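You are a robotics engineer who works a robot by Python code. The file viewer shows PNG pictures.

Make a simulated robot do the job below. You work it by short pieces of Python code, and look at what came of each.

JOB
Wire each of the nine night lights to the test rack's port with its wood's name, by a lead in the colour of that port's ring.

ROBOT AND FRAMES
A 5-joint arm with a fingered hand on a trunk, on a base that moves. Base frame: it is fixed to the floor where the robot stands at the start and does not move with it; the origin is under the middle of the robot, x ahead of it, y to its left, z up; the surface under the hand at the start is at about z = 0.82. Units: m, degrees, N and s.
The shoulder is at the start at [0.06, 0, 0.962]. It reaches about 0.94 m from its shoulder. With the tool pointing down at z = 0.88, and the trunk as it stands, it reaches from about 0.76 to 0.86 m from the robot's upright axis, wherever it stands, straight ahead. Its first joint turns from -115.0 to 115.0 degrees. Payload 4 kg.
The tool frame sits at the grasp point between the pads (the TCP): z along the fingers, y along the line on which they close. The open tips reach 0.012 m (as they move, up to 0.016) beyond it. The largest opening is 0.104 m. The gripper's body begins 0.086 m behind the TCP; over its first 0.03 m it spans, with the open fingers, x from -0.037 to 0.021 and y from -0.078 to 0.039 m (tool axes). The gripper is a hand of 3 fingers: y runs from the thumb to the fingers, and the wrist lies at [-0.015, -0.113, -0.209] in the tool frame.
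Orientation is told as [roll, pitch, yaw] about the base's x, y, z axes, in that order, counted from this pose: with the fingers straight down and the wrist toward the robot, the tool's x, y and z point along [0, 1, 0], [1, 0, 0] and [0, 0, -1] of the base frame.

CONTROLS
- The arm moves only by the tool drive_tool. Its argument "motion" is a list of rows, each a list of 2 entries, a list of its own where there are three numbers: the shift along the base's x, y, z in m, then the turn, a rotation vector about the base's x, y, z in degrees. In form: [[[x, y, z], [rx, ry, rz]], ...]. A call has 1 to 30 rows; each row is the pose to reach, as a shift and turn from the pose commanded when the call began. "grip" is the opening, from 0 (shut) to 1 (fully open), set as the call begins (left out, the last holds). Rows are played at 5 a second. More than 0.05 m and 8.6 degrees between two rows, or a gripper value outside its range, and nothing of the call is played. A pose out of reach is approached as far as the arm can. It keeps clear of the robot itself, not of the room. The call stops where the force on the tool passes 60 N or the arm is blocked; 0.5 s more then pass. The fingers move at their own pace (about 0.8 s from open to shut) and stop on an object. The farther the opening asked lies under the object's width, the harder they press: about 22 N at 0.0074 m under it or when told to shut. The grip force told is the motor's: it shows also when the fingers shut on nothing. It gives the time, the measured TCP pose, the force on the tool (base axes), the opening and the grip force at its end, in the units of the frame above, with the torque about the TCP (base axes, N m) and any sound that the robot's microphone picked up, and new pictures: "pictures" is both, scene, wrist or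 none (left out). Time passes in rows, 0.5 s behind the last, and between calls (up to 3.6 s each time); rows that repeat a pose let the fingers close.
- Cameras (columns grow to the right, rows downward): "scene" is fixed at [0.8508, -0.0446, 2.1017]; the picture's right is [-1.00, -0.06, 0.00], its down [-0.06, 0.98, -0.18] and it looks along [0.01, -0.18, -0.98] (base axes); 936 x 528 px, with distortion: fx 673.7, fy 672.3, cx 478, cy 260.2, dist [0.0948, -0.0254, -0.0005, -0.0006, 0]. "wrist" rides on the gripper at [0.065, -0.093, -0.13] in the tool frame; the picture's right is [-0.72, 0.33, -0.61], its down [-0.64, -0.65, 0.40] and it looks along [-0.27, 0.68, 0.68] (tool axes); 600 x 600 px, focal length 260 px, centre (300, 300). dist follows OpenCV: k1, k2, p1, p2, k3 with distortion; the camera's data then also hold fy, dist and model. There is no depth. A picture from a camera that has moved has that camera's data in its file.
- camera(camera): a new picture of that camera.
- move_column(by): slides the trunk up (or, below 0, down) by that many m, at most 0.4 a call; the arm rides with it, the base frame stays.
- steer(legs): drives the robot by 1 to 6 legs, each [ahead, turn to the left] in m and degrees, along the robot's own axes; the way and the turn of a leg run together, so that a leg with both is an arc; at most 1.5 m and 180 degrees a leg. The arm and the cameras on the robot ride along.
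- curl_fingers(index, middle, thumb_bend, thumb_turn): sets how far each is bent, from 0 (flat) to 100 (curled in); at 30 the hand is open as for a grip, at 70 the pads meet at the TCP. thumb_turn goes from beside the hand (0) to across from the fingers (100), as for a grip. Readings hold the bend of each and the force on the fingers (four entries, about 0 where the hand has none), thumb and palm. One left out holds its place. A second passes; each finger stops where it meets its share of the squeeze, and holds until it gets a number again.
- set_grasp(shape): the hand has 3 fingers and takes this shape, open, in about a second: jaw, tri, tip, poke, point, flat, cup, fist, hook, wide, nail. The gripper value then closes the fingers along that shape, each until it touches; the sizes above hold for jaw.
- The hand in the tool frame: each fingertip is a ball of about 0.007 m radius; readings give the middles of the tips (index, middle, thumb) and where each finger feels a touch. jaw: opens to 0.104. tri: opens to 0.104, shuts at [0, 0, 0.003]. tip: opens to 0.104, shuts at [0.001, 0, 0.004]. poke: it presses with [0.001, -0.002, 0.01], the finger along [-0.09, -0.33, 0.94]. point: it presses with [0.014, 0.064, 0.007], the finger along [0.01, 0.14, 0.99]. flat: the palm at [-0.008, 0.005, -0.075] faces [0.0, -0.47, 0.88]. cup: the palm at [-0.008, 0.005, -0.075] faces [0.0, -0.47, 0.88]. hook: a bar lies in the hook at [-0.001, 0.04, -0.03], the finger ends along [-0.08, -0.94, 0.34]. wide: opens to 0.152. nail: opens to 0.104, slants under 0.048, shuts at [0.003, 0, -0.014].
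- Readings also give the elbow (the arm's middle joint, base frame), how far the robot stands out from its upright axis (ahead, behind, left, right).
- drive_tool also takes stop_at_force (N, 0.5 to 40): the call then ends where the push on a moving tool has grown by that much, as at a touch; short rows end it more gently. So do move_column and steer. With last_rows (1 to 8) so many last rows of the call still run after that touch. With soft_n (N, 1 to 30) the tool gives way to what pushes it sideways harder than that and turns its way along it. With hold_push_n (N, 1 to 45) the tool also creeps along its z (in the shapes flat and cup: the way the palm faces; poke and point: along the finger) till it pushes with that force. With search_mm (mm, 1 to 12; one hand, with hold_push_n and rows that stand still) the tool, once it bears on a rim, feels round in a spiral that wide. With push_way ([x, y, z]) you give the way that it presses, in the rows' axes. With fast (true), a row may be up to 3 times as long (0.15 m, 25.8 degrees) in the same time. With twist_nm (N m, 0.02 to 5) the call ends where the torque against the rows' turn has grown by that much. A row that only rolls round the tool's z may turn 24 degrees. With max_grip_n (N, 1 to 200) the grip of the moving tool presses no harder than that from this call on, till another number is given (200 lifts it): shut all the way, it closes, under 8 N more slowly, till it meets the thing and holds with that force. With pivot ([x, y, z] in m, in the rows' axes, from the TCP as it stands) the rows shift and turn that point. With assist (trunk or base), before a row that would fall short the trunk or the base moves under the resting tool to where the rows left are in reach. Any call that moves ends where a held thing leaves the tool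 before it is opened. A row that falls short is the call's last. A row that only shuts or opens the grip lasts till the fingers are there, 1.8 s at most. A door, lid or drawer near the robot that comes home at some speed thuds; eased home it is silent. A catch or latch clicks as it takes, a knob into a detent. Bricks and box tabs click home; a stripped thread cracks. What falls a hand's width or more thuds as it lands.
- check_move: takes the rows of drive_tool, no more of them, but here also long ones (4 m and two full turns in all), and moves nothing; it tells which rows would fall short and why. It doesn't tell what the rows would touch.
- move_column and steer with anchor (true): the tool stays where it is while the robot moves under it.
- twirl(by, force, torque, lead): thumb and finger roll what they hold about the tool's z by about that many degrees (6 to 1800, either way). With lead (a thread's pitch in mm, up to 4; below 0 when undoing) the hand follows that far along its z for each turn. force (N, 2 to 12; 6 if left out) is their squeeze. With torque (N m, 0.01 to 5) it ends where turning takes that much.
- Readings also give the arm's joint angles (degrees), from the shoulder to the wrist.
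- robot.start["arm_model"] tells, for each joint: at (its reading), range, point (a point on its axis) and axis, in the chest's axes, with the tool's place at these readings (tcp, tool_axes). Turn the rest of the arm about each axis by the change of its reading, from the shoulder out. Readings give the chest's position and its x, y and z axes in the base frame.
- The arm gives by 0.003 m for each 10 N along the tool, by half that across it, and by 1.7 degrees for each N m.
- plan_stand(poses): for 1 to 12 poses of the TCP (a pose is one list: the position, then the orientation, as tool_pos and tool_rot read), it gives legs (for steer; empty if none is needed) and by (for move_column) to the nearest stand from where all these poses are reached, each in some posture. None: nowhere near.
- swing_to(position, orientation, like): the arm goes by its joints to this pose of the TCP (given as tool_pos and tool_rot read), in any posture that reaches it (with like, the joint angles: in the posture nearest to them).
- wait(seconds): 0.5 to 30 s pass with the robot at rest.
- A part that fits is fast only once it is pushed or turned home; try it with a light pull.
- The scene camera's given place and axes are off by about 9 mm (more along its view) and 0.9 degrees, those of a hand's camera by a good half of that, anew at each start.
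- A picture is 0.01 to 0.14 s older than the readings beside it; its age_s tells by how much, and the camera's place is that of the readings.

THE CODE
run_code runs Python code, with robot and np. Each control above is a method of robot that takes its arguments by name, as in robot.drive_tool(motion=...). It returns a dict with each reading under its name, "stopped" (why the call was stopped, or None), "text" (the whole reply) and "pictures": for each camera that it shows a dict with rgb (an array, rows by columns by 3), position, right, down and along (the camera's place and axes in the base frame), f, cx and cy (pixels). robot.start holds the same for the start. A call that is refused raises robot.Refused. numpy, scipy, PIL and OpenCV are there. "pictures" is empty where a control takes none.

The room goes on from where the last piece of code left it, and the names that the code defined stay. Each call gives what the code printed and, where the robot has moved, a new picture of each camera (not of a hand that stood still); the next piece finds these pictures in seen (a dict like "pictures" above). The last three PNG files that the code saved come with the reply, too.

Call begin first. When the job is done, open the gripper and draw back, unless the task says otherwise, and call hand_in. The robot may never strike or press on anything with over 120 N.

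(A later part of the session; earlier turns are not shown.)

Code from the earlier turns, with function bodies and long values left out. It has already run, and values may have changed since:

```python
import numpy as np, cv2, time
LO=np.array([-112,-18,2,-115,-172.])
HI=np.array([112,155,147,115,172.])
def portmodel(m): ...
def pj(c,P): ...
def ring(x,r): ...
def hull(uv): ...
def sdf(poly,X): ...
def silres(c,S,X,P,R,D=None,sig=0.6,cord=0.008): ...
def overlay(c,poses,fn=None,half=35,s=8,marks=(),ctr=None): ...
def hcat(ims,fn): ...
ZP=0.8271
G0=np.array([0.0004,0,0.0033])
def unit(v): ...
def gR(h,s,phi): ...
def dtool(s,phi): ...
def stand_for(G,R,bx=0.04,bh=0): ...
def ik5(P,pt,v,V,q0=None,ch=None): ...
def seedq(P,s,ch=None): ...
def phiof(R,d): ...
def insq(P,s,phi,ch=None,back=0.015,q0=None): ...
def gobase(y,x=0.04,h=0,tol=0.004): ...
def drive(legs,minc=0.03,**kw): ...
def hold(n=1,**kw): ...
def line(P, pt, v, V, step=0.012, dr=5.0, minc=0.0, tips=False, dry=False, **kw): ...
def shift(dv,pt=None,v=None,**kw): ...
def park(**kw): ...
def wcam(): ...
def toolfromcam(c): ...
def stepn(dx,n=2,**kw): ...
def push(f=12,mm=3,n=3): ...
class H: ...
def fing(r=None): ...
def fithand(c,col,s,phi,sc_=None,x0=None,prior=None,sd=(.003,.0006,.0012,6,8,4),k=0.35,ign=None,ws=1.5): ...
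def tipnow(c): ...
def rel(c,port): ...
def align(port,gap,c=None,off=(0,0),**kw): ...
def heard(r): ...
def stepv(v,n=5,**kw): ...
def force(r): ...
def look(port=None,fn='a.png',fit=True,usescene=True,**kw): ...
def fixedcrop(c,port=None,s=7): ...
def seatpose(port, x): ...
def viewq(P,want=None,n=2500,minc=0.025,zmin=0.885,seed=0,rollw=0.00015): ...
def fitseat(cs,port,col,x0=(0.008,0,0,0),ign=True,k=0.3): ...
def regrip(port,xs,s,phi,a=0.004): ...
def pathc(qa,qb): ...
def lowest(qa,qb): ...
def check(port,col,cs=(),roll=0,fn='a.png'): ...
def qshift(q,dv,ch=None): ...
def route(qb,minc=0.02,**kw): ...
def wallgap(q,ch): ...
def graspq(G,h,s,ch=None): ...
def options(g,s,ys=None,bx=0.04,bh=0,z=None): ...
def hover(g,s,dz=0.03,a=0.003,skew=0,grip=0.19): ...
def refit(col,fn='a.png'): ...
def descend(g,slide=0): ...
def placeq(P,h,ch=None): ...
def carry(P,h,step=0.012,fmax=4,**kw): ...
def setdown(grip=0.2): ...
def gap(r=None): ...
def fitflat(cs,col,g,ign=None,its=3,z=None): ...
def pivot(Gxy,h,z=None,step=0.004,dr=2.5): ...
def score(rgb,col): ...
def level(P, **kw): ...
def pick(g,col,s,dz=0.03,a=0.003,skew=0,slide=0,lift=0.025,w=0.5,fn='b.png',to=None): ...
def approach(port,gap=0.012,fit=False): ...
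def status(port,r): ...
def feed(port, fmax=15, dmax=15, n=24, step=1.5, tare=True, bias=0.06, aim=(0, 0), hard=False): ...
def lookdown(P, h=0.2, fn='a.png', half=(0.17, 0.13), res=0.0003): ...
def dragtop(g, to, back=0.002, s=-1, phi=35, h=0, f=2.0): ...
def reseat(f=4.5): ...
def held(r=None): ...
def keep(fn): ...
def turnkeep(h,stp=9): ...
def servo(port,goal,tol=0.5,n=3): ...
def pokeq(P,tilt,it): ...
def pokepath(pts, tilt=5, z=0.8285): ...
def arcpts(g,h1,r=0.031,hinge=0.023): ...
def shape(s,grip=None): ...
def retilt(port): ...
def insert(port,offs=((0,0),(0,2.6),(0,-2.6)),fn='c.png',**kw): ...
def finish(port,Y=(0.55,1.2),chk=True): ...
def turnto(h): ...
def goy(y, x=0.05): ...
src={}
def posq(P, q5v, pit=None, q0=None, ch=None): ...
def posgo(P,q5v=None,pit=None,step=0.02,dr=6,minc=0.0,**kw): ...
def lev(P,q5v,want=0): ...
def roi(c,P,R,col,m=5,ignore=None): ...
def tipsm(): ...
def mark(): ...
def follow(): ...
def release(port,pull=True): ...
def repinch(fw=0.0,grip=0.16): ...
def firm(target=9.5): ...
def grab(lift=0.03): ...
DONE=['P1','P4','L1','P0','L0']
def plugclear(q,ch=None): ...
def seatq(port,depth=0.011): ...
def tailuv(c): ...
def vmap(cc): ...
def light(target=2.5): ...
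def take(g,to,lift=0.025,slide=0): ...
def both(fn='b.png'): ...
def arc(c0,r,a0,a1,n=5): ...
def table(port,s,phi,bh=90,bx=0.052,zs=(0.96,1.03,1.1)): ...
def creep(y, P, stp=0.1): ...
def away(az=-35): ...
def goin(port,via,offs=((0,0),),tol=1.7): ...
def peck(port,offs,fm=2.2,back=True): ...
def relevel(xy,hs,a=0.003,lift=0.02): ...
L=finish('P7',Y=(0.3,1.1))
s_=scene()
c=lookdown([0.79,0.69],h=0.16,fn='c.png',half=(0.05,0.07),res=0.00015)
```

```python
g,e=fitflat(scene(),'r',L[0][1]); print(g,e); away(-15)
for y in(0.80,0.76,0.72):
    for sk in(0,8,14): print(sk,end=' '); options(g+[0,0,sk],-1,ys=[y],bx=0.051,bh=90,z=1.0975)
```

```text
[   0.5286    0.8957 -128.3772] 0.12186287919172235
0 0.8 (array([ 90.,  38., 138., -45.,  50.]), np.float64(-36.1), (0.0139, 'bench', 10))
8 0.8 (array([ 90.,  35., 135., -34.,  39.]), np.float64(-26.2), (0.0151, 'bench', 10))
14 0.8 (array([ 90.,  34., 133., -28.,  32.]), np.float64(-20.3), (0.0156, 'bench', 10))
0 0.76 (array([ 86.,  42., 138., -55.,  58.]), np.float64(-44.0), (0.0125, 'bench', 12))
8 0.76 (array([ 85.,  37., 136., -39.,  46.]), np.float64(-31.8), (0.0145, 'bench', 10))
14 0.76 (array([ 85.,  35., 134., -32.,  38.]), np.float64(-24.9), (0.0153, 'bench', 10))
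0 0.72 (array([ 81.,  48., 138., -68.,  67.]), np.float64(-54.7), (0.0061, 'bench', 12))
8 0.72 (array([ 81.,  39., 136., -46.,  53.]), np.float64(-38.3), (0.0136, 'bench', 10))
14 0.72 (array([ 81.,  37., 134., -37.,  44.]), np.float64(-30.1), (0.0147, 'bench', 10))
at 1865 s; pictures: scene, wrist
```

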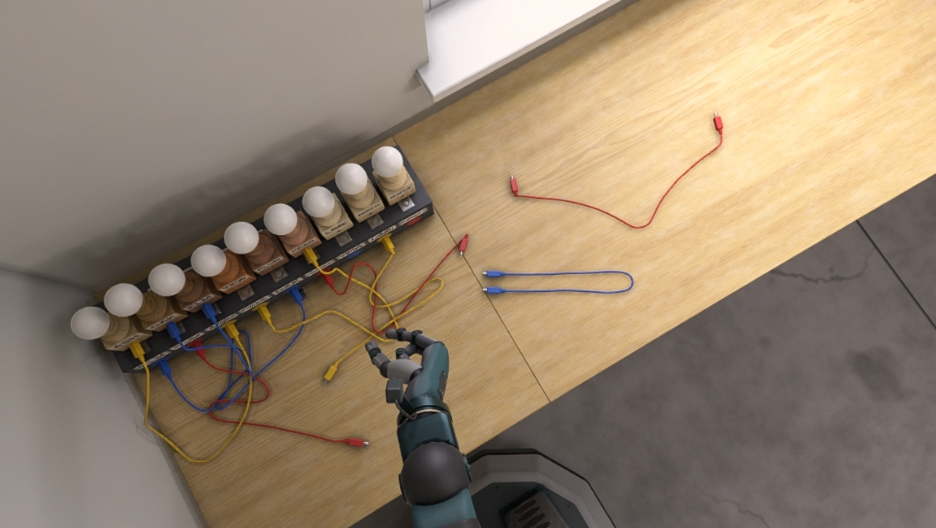

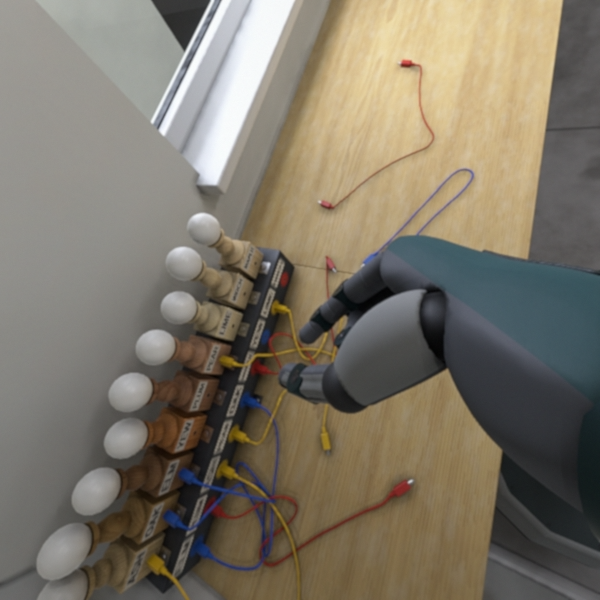

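```python
hover(g,-1,a=0.002,skew=3); g2=refit('r'); c=wcam()
gy,e=fitflat(c,'y',L[5][1]); print('check on B2',gy,L[5][1])
descend(g+np.r_[0.5*(gy-L[5][1])[:2],0]); light(); pivot([0.55,0.875],-90,z=0.8294); firm(8.5); shift([0,0,0.03],step=0.008); fing()
```

```text
hover [ 90.  31. 138. -36.  47.] phi -32.4
refit [   0.5252    0.8953 -134.6357] d [-3.3 -0.4 -6.3] 0.255 6
check on B2 [  0.6593   0.8745 118.5483] [  0.6604   0.8745 115.7326]
down k 3 err along,left,up [-0.6  1.   1.7] [0.0, 0.0, 0.0, 0.0, 4.0, 0.0]
  w 0.0073 g 2.8 ff 3.1 6.8 tips [0.0021, 0.0113, 0.0039] [0.0016, -0.0122, 0.0046] touch [[0.0018, 0.0051, 0.0045], None, [-0.0024, -0.0105, 0.0077]] F [-1.   0.2  4. ]
pivot phi -0.1 [0.5503 0.8752 0.83  ]
  w 0.0073 g 2.9 ff 3.1 6.8 tips [0.0021, 0.0113, 0.0039] [0.0016, -0.0122, 0.0046] touch [[0.0007, 0.0059, 0.0042], None, [0.0024, -0.0109, 0.0073]] F [-1.4  1.1  4.1]
  w 0.0064 g 5.3 ff 5.6 5.4 tips [0.0014, 0.0109, 0.004] [0.0012, -0.0119, 0.0047] touch [[0.0003, 0.007, 0.0041], None, [0.0008, -0.0051, 0.0027]] F [-0.6  0.6 -0.1]
at 1882 s; pictures: scene, wrist, a.png
```

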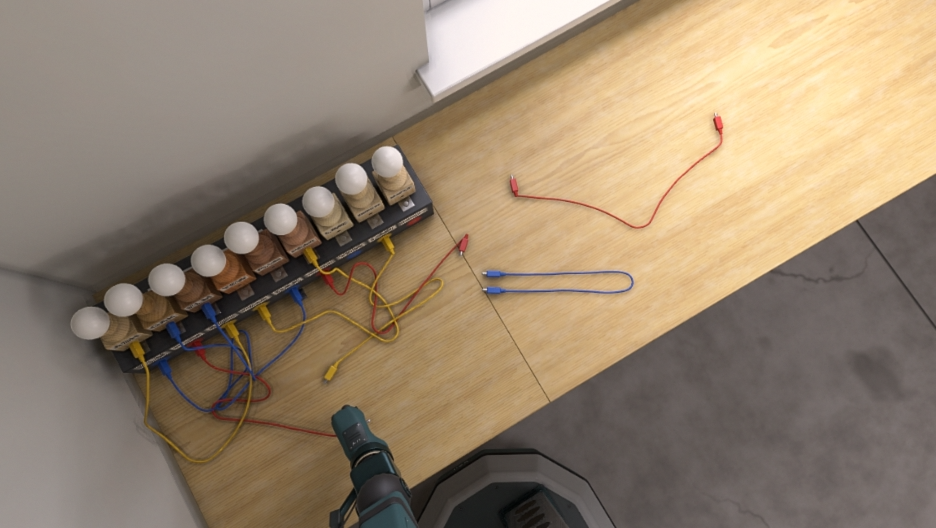

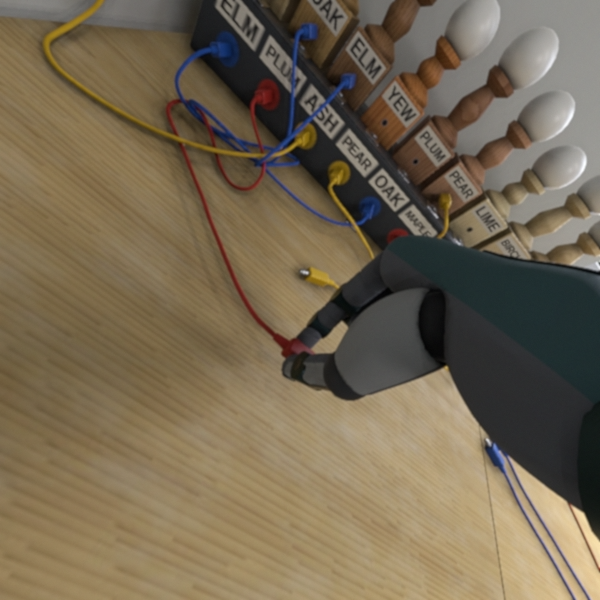

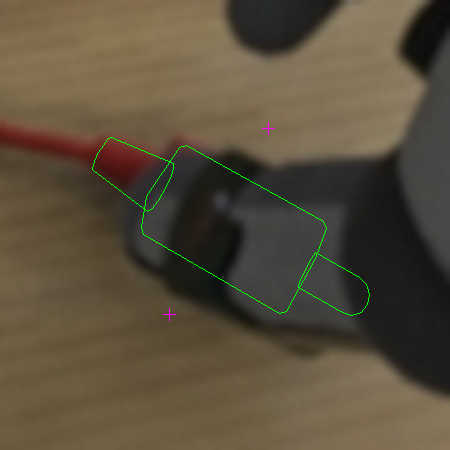

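```python
import os
print(sorted(src.keys()))
print(DONE)
print(vars(H))
print(os.listdir('/workdir')[:200])
```

```text
['H', 'R2rpy', 'Rx', 'Ry', 'Rz', 'St', 'align', 'approach', 'arcpts', 'away', 'base', 'brief', 'camW', 'carry', 'check', 'chest', 'clear', 'crop', 'descend', 'dragtop', 'drive', 'dtool', 'feed', 'findplugs', 'findport', 'fing', 'finish', 'fitflat', 'fithand', 'fitseat', 'fixcam', 'fk', 'fk_chest', 'force', 'gR', 'gap', 'gobase', 'goq', 'goy', 'grab', 'graspq', 'hcat', 'heard', 'held', 'hold', 'hover', 'hull', 'ik', 'ik5', 'inhand', 'insert', 'insq', 'inview', 'jpath', 'keep', 'level', 'line', 'look', 'lookdown', 'lowest', 'mkch', 'options', 'overlay', 'park', 'parts', 'pathc', 'peck', 'phiof', 'pick', 'pivot', 'pj', 'placeq', 'play', 'pnp', 'pokepath', 'pokeq', 'portmodel', 'q5', 'q7', 'qshift', 'rect', 'refit', 'regrip', 'rel', 'release', 'reseat', 'retilt', 'ring', 'roi', 'route', 'rows_for', 'rpy2R', 'scene', 'score', 'sdf', 'seatpose', 'seedq', 'servo', 'setdown', 'shape', 'shift', 'showx', 'silres', 'simlegs', 'snap', 'stand_for', 'status', 'stepv', 'survey', 'tcp', 'tipnow', 'tipof', 'toB', 'toW', 'toolfromcam', 'top', 'turnkeep', 'turnto', 'unit', 'upd', 'upright', 'viewq', 'wcam']
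['P1', 'P4', 'L1', 'P0', 'L0', 'P2', 'L2', 'P3', 'P5', 'L5', 'P7']
{'__module__': 'builtins', '__firstlineno__': 2, '__static_attributes__': (), '__dict__': <attribute '__dict__' of 'H' objects>, '__weakref__': <attribute '__weakref__' of 'H' objects>, '__doc__': None, 's': -1, 'phi': np.float64(-0.09860374226968703), 'col': 'r', 'x': array([ 0.0026,  0.    , -0.0034,  0.    ,  0.    ,  0.    ]), 'F0': array([ 0.1944, -0.0319, -0.13  ]), 'g': array([   0.5286,    0.8957, -128.3772]), 'a': 0.002, 'skew': 3, 'off': array([-0.0006,  0.0012,  0.0002]), 'g2': array([   0.5252,    0.8953, -134.6357]), 'xp': array([ 0.003 ,  0.    , -0.0037,  0.    ,  0.    ,  0.    ]), 'tm': array([ 0.0006, -0.0007,  0.004 ]), 'c': {'position': array([0.5332, 0.8929, 0.9368]), 'right': array([0.4624, 0.0327, 0.886 ]), 'down': array([ 0.1455, -0.9886, -0.0394]), 'along': array([ 0.8748,  0.1471, -0.4618]), 'f': np.float64(260.5460162081064), 'cx': 300.0, 'cy': 300.0, 'age_s': 0.083, 'rgb': array([[[132, 113,  84],
        [132, 114,  85],
        [132, 114,  86],
        ...,
        [127, 126, 123],
        [126, 124, 121],
        [127, 125, 122]],

       [[131, 112,  84],
        [132, 113,  86],
        [132, 113,  86],
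        ...,
        [128, 127, 124],
        [127, 125, 123],
        [127, 126, 123]],

       [[132, 113,  86],
        [131, 112,  85],
        [131, 112,  85],
        ...,
        [127, 126, 123],
        [125, 125, 122],
        [126, 125, 123]],

       ...,

       [[154, 137, 106],
        [155, 138, 106],
        [156, 139, 106],
        ...,
        [114, 111, 105],
        [114, 112, 105],
        [116, 114, 107]],

       [[153, 136, 106],
        [155, 136, 105],
        [157, 138, 107],
        ...,
        [113, 111, 104],
        [115, 113, 106],
        [114, 112, 105]],

       [[155, 137, 108],
        [156, 137, 107],
        [159, 139, 109],
        ...,
        [114, 111, 105],
        [116, 113, 107],
        [116, 114, 108]]], shape=(600, 600, 3), dtype=uint8), 'r': {'stopped': None, 'text': "t: 1098.2\ntool_pos: [1.1194, -0.0765, 0.8571]\ntool_rot: [-30.0, 0.0, -6.8]\nft_force: [-0.9, 0.0, -0.5]\nft_torque: [-0.01, 0.02, -0.03]\nwidth: 0.0043\ngrip_force: 8.7\nshape: tip\nbend: [65.0, 100.0, 68.0, 100.0]\nfinger forces: [9.7, 0.1, 0.1, 0.1, 9.7, 0.0]\nfingertips: [[0.001, 0.0107, 0.0044], [-0.0079, -0.0021, -0.059], [0.0009, -0.0109, 0.0032]]\ntouch: [[0.0015, 0.0062, 0.0041], -, [0.0012, -0.0054, 0.0031]]\njoint angles: [-3.8, 41.9, 0.0, 110.1, 0.0, -18.2, -43.7]\nelbow: [0.8662, 0.1558, 1.3438]\njoints allow a turn about the tool's z of: [0.0, 0.0]\ntrunk travel left (down, up): [-0.628, 0.362]\nrobot x, y, heading: [0.6262, 0.3616, -44.3]\nstands out: [0.688, 0.286, 0.326, 0.326]\nchest position: [0.6256, 0.3621, 1.1142]\nchest axes: [[0.7194, -0.6945, 0.0001], [0.6945, 0.7194, -0.0001], [0.0, 0.0002, 1.0]]", 't': 1098.2, 'tool_pos': [1.1194, -0.0765, 0.8571], 'tool_rot': [-30.0, 0.0, -6.8], 'ft_force': [-0.9, 0.0, -0.5], 'ft_torque': [-0.01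, 0.02, -0.03], 'width': 0.0043, 'grip_force': 8.7, 'shape': 'tip', 'bend': [65.0, 100.0, 68.0, 100.0], 'finger forces': [9.7, 0.1, 0.1, 0.1, 9.7, 0.0], 'fingertips': [[0.001, 0.0107, 0.0044], [-0.0079, -0.0021, -0.059], [0.0009, -0.0109, 0.0032]], 'touch': [[0.0015, 0.0062, 0.0041], None, [0.0012, -0.0054, 0.0031]], 'joint angles': [-3.8, 41.9, 0.0, 110.1, 0.0, -18.2, -43.7], 'elbow': [0.8662, 0.1558, 1.3438], "joints allow a turn about the tool's z of": [0.0, 0.0], 'trunk travel left (down, up)': [-0.628, 0.362], 'robot x, y, heading': [0.6262, 0.3616, -44.3], 'stands out': [0.688, 0.286, 0.326, 0.326], 'chest position': [0.6256, 0.3621, 1.1142], 'chest axes': [[0.7194, -0.6945, 0.0001], [0.6945, 0.7194, -0.0001], [0.0, 0.0002, 1.0]]}, 'e': array([ 0.0002, -0.0002, -0.    ,  0.0018, -0.0001, -0.0004]), 'ob': ['L5', 'P6', 'L6', 'P7', 'L7']}, 'xh': array([  0.0043,   0.0003,  -0.0017,  -5.6673, -11.2317,  -0.3648]), 'cap': 12, 'x0': array([  0.005 ,   0.0005,  -0.0007,  -5.    , -15.5   ,   0.8   ])}
['lib33.py', 'lib13.py', 'lib9.py', 'lib3.py', 'lib34.py', 'lib32.py', 'lib12.py', 'lib27.py', 'lib23.py', 'lib18.py', 'lib4.py', 'lib8.py', 'lib29.py', 'lib24.py', 'lib11.py', 'lib31.py', 'lib21.py', 'lib10.py', 'lib0.py', 'lib15.py', 'lib30.py', 'lib20.py', 'lib14.py', 'lib2.py', 'lib5.py', 'lib25.py', 'lib26.py', 'lib28.py', 'lib7.py', 'pics', 'lib16.py', 'runs', 'lib1.py', 'lib17.py', 'lib22.py', 'lib19.py']
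at 1882 s; pictures: none, as the robot has not moved
```

```python
import re
txt=''
for i in range(0,35):
    p=f'/workdir/lib{i}.py'
    if os.path.exists(p):
        txt+=f'\n#### lib{i}\n'+open(p).read()
print(len(txt))
# keep only last definition of each function
import ast
defs={}
others=[]
for i in range(0,35):
    p=f'/workdir/lib{i}.py'
    s_=open(p).read()
    try:
        t_=ast.parse(s_)
    except Exception as e:
        print('err',i,e); continue
    for n_ in t_.body:
        seg=ast.get_source_segment(s_,n_)
        if isinstance(n_,(ast.FunctionDef,ast.ClassDef)):
            defs[n_.name]=(i,seg)
        else:
            others.append((i,seg))
print(len(defs), sum(len(v[1]) for v in defs.values()))
print({k:(v[0],len(v[1])) for k,v in defs.items()})
```

```text
62570
Traceback (most recent call last):
  File "code216", line 14, in <module>
    s_=open(p).read()
       ~~~~^^^
FileNotFoundError: [Errno 2] No such file or directory: '/workdir/lib6.py'
at 1882 s; pictures: none, as the robot has not moved
```

```python
import ast
defs_={}
others_=[]
for i in range(0,35):
    p=f'/workdir/lib{i}.py'
    if not os.path.exists(p): continue
    s_=open(p).read()
    try:
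        t_=ast.parse(s_)
    except Exception as e:
        print('err',i,e); continue
    for n_ in t_.body:
        seg=ast.get_source_segment(s_,n_)
        if isinstance(n_,(ast.FunctionDef,ast.ClassDef)):
            defs_[n_.name]=(i,seg)
        else:
            others_.append((i,seg))
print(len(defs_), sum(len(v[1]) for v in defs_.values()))
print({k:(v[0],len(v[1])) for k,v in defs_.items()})
def show(*names):
    for n in names:
        if n in defs_: print(defs_[n][1])
        else: print('#',n,'not in files')
show('firm','light','creep','relevel','goin','finish','approach','seatq','insert','peck','feed','posgo','carry','hold','held','fing','stepv','table')
```

```text
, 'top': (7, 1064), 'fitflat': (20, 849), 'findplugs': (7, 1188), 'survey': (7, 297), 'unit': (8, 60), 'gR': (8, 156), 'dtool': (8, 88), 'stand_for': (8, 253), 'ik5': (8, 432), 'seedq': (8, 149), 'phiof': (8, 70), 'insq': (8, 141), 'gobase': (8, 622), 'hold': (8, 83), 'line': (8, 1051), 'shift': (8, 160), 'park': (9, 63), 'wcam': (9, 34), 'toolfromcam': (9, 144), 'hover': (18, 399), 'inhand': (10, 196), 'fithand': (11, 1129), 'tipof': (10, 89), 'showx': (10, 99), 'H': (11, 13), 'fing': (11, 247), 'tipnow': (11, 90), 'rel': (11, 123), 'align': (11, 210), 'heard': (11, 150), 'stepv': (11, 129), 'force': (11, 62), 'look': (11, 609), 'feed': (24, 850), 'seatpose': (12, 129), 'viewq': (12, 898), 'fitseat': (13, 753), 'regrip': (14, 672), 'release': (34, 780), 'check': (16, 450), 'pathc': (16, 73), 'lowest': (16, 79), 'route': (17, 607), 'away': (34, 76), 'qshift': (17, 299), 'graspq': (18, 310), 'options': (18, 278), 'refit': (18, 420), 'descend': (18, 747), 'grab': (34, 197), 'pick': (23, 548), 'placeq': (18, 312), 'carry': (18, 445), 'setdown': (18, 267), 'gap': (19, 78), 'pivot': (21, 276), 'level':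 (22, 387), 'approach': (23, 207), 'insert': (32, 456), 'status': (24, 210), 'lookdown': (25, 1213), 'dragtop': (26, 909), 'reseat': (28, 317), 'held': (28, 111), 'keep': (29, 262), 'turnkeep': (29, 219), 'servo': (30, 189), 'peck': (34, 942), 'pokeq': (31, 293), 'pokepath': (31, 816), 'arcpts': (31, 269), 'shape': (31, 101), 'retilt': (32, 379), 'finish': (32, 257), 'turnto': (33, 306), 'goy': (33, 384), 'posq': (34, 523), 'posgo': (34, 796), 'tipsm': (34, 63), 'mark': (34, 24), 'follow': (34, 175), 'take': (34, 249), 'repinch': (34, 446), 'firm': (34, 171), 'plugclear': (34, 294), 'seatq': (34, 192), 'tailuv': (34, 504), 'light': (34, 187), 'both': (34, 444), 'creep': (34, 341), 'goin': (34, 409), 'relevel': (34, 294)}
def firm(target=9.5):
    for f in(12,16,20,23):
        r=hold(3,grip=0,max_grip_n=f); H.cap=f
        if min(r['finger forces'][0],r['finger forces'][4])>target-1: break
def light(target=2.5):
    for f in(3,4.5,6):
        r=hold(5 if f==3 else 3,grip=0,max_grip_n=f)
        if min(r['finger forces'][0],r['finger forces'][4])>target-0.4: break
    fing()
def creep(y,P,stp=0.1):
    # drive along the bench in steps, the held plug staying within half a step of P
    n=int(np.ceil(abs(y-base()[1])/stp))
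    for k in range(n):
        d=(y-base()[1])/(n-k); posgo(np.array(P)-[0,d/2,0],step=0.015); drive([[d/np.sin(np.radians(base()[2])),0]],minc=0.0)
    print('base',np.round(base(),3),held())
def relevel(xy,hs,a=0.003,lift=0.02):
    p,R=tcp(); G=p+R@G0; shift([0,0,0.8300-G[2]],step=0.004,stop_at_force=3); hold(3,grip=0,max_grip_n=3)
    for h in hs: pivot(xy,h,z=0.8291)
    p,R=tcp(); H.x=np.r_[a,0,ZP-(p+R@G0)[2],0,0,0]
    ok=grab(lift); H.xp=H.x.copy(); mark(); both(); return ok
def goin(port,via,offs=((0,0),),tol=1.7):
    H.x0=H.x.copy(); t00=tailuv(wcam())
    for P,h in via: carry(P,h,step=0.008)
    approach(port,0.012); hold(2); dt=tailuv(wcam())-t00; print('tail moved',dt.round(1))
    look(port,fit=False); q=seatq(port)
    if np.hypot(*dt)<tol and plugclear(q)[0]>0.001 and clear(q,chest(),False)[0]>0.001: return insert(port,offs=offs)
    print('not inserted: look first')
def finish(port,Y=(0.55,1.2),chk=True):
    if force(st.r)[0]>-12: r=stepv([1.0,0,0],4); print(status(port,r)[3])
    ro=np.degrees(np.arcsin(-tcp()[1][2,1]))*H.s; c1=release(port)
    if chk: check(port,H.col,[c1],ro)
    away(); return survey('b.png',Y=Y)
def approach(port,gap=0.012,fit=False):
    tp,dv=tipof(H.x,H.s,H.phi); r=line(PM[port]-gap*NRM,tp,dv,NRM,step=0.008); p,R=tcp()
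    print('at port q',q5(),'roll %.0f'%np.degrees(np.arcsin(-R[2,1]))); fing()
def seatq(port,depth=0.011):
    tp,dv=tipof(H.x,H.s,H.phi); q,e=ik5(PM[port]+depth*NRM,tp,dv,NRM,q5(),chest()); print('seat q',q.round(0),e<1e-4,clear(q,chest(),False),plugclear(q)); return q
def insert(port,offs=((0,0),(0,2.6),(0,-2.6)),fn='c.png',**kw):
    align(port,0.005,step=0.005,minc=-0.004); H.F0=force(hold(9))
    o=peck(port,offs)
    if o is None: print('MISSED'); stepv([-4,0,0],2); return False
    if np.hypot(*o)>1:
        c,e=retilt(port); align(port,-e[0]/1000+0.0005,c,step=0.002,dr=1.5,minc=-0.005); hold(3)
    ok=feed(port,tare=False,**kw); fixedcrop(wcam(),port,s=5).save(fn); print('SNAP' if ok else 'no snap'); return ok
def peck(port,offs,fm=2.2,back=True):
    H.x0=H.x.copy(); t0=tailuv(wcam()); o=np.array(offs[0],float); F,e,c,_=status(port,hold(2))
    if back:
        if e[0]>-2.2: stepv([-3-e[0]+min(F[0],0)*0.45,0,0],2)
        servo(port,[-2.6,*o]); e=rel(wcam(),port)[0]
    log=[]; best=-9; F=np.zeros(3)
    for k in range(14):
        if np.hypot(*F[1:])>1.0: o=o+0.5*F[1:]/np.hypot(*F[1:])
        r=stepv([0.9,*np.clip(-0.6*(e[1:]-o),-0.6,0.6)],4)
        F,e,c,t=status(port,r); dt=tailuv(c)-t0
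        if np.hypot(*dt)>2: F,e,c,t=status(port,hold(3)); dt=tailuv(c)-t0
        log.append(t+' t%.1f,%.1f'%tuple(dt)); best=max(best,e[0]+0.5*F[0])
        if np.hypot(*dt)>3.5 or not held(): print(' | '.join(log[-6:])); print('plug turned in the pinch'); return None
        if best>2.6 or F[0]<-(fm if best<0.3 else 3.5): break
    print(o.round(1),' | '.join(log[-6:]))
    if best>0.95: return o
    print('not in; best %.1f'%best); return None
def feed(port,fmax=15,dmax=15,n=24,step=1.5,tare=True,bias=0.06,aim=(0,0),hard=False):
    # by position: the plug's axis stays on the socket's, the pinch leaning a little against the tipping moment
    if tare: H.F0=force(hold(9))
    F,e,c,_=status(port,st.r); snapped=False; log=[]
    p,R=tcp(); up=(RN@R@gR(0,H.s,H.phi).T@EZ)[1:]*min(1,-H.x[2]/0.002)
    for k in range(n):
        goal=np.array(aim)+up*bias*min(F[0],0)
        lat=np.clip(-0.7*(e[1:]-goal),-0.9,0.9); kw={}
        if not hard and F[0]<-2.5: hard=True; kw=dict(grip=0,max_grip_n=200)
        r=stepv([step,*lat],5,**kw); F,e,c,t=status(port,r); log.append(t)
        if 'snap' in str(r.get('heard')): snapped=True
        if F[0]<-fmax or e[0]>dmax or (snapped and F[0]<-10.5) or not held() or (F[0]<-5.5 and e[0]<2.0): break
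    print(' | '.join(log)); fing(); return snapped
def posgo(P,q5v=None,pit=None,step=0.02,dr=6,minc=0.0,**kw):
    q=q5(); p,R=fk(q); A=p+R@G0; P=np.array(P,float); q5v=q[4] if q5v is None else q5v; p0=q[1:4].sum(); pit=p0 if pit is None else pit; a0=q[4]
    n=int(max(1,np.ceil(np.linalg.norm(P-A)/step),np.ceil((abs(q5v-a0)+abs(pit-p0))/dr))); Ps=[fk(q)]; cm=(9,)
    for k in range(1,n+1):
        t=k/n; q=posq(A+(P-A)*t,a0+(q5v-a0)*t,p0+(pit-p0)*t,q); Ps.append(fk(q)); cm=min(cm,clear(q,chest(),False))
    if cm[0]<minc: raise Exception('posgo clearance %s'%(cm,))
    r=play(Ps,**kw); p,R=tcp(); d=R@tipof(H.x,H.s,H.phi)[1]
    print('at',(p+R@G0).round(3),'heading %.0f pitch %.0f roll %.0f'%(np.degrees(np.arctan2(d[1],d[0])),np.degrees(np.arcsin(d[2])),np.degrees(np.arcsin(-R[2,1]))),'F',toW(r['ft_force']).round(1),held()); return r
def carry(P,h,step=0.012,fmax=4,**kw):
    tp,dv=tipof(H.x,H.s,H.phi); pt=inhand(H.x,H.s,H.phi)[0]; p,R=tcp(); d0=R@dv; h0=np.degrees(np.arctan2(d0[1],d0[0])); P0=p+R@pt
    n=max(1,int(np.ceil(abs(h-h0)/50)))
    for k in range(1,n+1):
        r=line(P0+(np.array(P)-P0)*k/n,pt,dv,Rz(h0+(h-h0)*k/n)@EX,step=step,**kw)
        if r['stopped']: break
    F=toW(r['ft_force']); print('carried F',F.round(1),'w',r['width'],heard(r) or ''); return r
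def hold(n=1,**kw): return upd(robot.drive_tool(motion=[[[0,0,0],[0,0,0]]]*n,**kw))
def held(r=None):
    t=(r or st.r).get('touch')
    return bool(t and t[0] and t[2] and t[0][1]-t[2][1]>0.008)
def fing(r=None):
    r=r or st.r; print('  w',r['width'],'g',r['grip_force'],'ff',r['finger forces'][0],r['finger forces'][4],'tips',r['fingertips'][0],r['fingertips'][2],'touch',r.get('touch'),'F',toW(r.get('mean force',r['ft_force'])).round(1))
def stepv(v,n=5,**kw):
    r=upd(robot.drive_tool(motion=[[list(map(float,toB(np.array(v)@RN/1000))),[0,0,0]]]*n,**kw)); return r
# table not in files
at 1882 s; pictures: none, as the robot has not moved
```

```python
show('gR','tipof','inhand','ik5','line','shift','route','away','graspq','options','hover','refit','descend','grab','take','pivot','gap','setdown','repinch','release','check','look','both','tailuv','plugclear','posq','goy','turnto','turnkeep','keep','survey','top','lookdown','fitflat','pokepath','pokeq','arcpts','shape','status','align','mark','tipsm')
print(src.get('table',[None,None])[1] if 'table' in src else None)
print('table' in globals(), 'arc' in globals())
```

```text
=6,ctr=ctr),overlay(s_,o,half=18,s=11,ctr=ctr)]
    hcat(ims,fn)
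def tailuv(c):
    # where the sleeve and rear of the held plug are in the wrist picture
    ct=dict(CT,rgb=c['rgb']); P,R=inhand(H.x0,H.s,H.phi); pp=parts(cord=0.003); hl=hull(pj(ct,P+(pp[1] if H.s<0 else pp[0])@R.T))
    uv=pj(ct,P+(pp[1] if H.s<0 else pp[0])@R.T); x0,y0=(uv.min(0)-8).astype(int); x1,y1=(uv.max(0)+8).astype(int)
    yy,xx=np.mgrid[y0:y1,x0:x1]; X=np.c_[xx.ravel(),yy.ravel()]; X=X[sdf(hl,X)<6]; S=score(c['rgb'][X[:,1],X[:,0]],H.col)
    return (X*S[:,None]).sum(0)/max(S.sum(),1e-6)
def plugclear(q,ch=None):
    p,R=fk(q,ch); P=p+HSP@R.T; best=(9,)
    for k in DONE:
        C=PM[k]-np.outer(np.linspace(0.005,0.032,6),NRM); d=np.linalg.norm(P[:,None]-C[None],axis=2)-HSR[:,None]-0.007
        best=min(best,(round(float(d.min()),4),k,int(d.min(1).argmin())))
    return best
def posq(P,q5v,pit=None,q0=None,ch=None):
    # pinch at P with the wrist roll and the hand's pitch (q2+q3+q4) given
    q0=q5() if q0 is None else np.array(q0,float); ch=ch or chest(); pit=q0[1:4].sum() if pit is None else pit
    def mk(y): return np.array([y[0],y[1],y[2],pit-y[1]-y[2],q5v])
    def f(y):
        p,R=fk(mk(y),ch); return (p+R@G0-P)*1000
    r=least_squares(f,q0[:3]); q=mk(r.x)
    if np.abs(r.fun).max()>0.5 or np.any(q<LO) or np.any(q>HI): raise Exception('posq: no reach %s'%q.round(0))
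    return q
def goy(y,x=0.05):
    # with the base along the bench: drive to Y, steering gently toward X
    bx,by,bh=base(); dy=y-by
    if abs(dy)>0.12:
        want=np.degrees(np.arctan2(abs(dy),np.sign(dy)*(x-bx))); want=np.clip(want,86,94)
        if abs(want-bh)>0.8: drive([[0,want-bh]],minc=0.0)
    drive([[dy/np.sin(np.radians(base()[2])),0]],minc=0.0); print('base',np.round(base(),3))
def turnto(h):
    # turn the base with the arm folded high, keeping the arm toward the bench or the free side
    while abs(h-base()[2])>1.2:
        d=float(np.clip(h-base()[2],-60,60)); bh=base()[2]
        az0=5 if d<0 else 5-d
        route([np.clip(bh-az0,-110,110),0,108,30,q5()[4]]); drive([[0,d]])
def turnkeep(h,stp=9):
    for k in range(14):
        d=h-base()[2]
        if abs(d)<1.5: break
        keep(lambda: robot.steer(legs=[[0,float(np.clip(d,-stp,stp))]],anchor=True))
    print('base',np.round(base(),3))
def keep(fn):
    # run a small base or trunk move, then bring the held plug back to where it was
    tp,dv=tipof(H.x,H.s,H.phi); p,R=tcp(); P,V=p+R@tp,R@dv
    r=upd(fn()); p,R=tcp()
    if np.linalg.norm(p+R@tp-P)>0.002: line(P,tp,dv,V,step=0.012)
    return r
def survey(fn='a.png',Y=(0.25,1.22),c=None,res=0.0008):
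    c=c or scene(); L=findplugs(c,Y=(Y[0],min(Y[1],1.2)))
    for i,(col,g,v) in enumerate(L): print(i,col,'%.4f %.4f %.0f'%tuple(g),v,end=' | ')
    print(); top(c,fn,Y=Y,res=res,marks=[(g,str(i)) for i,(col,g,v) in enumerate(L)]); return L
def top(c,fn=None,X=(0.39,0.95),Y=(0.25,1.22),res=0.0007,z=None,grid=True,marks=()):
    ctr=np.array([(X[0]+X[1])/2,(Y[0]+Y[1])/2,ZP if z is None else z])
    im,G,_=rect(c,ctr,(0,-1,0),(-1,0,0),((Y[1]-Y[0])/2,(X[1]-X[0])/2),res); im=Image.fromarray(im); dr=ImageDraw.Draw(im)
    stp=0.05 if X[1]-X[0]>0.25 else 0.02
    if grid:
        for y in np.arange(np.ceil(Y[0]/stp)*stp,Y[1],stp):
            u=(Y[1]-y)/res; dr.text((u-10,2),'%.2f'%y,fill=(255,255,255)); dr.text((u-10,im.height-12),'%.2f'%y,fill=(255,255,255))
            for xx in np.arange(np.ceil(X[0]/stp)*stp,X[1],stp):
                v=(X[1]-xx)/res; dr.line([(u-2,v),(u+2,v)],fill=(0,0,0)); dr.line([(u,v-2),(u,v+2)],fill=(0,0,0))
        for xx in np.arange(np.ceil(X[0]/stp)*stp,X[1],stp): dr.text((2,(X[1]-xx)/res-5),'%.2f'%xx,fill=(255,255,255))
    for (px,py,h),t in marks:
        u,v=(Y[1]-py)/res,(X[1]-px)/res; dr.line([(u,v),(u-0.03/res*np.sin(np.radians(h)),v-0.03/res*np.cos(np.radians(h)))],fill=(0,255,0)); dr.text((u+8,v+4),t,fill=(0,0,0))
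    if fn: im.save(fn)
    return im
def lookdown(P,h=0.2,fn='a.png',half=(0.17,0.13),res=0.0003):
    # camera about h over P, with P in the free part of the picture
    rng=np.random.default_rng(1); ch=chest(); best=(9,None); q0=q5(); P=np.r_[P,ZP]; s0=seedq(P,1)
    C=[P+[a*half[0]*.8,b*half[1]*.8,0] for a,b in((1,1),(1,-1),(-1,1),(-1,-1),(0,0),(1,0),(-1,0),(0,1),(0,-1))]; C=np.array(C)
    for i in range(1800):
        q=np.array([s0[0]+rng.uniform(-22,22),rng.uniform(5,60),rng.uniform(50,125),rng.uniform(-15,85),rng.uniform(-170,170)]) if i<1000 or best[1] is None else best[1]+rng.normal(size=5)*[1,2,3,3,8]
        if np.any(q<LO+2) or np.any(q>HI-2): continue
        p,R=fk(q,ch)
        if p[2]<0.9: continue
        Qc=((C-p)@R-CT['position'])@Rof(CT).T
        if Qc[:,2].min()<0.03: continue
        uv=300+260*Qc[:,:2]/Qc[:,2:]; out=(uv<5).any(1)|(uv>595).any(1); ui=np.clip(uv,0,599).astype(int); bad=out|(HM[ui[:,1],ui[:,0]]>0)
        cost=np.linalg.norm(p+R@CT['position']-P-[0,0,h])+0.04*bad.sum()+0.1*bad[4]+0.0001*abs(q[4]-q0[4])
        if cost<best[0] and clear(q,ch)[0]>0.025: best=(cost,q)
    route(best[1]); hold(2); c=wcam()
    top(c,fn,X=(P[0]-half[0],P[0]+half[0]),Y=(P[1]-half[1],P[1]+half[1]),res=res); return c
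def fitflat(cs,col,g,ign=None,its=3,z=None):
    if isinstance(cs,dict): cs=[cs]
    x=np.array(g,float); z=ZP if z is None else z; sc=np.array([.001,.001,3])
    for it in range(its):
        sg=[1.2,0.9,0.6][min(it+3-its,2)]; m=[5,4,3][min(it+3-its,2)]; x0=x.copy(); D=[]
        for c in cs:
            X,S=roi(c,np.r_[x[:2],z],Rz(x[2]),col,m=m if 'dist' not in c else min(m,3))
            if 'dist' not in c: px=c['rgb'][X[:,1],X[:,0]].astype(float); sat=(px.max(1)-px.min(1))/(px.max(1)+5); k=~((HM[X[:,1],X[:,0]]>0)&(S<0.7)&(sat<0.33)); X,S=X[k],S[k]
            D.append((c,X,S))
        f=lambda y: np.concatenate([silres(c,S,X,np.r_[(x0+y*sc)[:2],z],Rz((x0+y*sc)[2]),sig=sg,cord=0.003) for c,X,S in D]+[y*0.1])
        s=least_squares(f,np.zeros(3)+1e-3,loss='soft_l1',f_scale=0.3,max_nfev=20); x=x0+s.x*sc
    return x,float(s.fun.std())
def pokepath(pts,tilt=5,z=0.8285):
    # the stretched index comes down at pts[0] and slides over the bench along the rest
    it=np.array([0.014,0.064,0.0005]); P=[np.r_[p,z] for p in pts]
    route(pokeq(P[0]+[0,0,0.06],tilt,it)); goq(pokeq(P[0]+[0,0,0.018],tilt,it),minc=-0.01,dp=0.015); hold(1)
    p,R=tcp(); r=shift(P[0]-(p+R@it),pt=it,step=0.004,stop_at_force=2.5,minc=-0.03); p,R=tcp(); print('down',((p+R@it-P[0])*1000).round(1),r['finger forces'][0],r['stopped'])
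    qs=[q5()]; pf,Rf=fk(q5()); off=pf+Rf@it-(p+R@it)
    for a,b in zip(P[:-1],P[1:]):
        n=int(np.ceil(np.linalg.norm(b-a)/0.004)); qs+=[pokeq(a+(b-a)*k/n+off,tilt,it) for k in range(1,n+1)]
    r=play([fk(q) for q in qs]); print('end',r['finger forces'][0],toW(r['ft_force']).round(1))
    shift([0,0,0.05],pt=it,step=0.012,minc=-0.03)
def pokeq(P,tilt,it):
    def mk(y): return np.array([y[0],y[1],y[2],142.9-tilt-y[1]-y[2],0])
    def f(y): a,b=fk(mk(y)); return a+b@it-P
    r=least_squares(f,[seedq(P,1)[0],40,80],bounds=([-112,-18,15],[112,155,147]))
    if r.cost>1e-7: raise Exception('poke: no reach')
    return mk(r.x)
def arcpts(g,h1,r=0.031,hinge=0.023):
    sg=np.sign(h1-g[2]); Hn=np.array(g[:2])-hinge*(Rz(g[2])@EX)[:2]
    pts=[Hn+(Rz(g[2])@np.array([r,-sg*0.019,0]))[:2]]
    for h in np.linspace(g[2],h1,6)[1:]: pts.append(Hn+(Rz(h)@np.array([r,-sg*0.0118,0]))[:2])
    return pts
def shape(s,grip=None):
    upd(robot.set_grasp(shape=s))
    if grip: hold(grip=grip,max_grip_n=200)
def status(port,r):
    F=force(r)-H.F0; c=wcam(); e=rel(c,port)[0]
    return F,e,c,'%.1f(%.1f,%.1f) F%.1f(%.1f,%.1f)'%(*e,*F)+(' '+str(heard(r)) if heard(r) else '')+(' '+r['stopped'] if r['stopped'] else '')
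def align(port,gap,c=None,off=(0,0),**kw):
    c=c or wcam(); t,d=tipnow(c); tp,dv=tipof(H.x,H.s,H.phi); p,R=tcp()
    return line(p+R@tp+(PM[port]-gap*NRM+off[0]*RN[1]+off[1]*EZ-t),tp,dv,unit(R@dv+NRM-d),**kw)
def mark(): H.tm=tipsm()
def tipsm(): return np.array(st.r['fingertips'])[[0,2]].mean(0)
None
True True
at 1882 s; pictures: none, as the robot has not moved
```

```python
show('gR','tipof','inhand','ik5','line','shift','route','away','graspq','options','hover','refit','descend','grab','take','pivot','gap','setdown','repinch')
```

```text
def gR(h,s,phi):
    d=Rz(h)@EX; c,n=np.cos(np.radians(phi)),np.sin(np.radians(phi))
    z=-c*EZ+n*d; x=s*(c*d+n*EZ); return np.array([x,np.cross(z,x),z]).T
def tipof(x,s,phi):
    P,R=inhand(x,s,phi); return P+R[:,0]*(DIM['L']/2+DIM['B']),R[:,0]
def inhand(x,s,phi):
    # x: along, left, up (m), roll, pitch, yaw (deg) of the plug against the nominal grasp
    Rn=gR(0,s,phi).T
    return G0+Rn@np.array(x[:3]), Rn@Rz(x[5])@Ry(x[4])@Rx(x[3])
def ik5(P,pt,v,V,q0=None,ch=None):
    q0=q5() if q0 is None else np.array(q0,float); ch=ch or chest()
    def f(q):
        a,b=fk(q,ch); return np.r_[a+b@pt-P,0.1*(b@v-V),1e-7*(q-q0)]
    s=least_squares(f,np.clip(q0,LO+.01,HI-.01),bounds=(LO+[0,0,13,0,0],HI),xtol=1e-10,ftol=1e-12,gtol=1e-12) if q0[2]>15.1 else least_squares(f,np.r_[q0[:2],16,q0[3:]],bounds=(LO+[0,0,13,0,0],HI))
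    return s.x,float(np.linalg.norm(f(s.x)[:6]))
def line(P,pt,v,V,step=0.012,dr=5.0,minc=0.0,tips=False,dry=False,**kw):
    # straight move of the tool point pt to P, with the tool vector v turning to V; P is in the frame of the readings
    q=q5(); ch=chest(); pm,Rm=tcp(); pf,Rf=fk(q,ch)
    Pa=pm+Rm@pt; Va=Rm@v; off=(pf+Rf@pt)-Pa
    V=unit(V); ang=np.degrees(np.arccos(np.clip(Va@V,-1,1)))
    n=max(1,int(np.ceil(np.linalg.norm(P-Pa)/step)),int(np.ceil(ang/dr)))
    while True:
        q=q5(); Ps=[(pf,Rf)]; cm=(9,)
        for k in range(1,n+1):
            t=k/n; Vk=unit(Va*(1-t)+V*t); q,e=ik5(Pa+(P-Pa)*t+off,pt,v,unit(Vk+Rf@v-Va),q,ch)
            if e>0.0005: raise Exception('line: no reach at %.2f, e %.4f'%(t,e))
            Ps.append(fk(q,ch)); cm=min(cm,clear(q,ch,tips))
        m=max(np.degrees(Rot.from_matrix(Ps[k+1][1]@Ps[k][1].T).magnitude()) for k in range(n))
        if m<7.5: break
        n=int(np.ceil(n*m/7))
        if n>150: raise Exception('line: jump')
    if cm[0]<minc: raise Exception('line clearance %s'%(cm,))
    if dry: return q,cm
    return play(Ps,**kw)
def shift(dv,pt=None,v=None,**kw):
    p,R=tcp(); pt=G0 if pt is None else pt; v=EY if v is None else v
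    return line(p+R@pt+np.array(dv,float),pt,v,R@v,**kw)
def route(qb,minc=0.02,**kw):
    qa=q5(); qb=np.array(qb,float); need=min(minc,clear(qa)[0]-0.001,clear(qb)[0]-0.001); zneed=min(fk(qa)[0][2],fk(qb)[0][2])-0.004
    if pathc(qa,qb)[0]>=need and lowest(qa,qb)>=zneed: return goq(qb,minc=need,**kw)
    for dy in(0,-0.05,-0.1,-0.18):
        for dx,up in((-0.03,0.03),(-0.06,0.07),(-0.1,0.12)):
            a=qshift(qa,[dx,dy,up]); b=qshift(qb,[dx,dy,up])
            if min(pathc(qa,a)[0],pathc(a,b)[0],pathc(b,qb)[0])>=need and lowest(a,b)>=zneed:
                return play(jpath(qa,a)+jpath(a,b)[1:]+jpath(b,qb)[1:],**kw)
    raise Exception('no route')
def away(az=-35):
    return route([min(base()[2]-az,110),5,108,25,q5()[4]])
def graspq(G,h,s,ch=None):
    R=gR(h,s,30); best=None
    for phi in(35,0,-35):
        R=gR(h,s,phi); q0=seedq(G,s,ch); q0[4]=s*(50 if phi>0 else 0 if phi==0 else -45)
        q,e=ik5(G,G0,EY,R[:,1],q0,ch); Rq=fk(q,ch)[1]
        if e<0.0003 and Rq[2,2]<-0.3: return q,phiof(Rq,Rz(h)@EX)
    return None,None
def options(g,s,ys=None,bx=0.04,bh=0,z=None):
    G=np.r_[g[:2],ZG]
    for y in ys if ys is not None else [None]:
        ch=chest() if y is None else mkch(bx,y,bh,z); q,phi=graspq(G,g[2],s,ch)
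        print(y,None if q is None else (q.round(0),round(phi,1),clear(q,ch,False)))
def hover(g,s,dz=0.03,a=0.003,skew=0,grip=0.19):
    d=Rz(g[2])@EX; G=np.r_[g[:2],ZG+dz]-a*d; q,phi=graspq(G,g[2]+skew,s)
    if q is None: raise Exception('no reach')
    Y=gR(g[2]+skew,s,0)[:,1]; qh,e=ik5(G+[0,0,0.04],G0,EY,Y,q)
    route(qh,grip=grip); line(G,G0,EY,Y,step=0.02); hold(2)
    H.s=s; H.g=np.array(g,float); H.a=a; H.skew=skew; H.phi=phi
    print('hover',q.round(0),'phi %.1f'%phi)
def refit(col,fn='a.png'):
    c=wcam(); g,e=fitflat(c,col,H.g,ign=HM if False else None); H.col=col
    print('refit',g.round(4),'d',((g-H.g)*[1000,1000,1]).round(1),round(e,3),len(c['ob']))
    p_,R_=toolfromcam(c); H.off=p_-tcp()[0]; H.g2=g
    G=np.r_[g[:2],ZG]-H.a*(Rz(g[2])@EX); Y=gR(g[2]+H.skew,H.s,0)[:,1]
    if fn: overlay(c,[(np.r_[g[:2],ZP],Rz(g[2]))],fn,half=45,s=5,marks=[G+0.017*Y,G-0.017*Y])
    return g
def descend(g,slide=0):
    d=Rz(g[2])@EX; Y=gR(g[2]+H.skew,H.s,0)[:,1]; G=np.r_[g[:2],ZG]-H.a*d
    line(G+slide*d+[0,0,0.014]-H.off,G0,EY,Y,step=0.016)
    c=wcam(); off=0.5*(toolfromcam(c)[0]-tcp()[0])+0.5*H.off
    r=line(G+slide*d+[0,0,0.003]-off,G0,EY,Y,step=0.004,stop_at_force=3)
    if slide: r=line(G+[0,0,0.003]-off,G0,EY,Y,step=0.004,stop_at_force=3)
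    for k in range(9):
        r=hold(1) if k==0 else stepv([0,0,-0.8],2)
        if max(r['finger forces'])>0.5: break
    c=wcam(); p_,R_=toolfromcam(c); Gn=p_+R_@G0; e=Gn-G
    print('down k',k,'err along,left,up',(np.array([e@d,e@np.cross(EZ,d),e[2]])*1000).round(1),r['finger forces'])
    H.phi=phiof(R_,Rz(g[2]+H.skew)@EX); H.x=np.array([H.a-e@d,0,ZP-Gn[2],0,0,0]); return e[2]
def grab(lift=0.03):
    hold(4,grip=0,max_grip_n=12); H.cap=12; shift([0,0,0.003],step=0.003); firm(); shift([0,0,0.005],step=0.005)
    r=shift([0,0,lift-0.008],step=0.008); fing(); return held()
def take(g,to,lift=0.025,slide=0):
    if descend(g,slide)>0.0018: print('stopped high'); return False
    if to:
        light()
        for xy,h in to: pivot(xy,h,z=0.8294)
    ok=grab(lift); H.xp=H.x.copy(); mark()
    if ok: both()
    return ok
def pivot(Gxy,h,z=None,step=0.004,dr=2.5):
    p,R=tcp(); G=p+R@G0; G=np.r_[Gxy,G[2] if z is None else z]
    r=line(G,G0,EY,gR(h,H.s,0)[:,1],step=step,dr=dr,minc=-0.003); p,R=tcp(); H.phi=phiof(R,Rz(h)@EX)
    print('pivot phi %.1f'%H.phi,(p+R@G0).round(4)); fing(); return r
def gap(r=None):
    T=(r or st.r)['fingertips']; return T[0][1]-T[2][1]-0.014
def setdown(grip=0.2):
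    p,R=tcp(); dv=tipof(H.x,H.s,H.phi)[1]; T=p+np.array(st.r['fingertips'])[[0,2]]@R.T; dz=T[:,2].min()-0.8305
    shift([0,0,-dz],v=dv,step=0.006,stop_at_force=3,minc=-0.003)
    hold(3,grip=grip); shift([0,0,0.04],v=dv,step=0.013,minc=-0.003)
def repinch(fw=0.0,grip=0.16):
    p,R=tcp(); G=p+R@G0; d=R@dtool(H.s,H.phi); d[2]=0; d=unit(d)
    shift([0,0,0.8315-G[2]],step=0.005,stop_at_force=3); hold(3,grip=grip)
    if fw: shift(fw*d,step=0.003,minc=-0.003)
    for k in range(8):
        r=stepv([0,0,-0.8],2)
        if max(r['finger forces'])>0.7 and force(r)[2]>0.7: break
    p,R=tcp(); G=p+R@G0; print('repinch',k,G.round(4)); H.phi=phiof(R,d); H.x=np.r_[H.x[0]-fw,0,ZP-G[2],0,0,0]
at 1882 s; pictures: none, as the robot has not moved
```

```python
show('release','check','look','both','clear','drive','play','goq','rel','servo','placeq','parts','fixedcrop')
print(G0,ZP,NRM,LO,HI)
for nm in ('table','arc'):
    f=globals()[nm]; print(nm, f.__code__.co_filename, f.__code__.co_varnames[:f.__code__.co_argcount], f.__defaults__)
print(os.listdir('/workdir/runs')[-5:])
```

```text
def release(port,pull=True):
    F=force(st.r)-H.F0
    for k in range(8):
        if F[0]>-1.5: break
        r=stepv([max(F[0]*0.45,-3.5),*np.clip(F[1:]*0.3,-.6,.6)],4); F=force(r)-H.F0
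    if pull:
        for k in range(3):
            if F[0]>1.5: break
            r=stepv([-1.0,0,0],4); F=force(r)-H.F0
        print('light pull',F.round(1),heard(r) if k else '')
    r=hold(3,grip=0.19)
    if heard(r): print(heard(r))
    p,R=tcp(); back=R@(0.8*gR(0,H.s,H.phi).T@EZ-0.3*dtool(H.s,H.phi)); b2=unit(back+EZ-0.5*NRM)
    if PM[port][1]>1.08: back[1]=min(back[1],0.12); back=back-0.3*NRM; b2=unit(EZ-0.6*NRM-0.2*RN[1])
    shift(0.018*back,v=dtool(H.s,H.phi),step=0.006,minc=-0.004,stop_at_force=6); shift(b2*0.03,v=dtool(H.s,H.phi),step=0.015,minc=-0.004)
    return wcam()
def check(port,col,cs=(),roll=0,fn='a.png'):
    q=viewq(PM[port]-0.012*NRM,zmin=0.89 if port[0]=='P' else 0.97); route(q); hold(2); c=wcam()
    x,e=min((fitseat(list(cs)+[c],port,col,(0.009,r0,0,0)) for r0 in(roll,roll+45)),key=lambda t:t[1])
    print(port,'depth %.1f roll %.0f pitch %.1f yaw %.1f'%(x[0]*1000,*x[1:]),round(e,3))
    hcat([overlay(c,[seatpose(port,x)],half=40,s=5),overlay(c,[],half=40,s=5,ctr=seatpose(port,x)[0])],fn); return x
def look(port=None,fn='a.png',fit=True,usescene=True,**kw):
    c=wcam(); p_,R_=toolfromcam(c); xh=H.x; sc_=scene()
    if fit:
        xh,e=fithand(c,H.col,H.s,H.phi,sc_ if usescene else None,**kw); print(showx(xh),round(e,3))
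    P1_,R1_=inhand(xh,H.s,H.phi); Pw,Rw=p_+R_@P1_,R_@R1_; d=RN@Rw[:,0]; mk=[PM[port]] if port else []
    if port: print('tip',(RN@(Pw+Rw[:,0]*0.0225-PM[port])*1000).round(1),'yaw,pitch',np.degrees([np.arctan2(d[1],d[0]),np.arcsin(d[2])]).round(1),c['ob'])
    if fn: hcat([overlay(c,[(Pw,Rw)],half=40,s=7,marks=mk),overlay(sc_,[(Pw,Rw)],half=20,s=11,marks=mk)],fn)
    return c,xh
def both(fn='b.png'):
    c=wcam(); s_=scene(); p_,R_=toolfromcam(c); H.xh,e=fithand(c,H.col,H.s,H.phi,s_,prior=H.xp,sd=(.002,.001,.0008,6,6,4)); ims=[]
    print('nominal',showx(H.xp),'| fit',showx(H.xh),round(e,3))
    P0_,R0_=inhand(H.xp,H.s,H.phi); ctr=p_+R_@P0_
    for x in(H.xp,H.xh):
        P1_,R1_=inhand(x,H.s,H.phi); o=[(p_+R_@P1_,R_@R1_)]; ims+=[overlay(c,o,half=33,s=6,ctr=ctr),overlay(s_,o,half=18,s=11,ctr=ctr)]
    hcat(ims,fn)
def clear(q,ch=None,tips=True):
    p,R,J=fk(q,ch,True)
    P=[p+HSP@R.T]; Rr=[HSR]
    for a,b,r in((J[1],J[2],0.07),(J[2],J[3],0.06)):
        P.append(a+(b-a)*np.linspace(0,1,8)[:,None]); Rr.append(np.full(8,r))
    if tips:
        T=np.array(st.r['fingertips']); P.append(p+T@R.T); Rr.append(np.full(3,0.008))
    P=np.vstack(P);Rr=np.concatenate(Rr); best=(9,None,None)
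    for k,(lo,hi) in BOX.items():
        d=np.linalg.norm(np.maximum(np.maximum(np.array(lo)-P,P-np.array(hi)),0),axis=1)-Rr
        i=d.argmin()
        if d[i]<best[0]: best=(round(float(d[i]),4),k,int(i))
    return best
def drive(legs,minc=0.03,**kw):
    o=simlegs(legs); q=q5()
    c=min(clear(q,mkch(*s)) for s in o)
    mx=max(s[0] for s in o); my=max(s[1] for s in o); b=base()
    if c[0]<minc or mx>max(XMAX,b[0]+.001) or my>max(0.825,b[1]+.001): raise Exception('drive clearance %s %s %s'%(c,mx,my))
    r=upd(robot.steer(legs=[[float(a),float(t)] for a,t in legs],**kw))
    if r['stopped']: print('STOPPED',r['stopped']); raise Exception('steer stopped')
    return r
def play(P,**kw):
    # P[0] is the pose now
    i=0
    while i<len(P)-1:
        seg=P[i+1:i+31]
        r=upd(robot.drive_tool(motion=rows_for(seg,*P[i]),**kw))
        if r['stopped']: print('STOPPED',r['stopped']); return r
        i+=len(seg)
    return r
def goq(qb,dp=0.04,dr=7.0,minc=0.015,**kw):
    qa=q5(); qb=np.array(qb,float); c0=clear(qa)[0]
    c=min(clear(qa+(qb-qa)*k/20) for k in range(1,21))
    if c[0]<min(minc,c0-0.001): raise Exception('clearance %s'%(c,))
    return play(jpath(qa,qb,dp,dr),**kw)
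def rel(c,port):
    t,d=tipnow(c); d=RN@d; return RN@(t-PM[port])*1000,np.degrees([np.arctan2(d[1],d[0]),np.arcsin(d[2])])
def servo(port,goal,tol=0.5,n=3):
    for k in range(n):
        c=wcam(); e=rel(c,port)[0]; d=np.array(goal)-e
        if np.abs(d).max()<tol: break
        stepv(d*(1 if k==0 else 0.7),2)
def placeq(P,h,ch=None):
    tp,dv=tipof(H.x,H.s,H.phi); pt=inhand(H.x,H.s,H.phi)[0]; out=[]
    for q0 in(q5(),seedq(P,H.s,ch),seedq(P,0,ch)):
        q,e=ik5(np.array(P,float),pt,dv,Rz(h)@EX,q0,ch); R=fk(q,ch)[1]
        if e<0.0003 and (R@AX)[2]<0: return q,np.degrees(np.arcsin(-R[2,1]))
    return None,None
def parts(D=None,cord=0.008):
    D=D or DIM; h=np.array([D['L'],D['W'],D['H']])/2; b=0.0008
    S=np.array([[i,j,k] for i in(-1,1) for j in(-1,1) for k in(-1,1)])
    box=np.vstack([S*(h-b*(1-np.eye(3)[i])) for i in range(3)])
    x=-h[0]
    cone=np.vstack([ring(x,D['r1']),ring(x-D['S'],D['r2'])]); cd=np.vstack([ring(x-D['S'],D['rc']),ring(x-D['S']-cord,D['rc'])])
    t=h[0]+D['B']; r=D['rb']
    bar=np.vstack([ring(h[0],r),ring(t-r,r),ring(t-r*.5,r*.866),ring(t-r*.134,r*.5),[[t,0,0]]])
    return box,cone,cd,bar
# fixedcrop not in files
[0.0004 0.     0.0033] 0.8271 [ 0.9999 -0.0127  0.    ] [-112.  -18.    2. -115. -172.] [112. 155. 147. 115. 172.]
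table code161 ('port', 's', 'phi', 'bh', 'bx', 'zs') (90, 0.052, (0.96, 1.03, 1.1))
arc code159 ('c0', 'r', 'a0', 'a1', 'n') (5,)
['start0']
at 1882 s; pictures: none, as the robot has not moved
```

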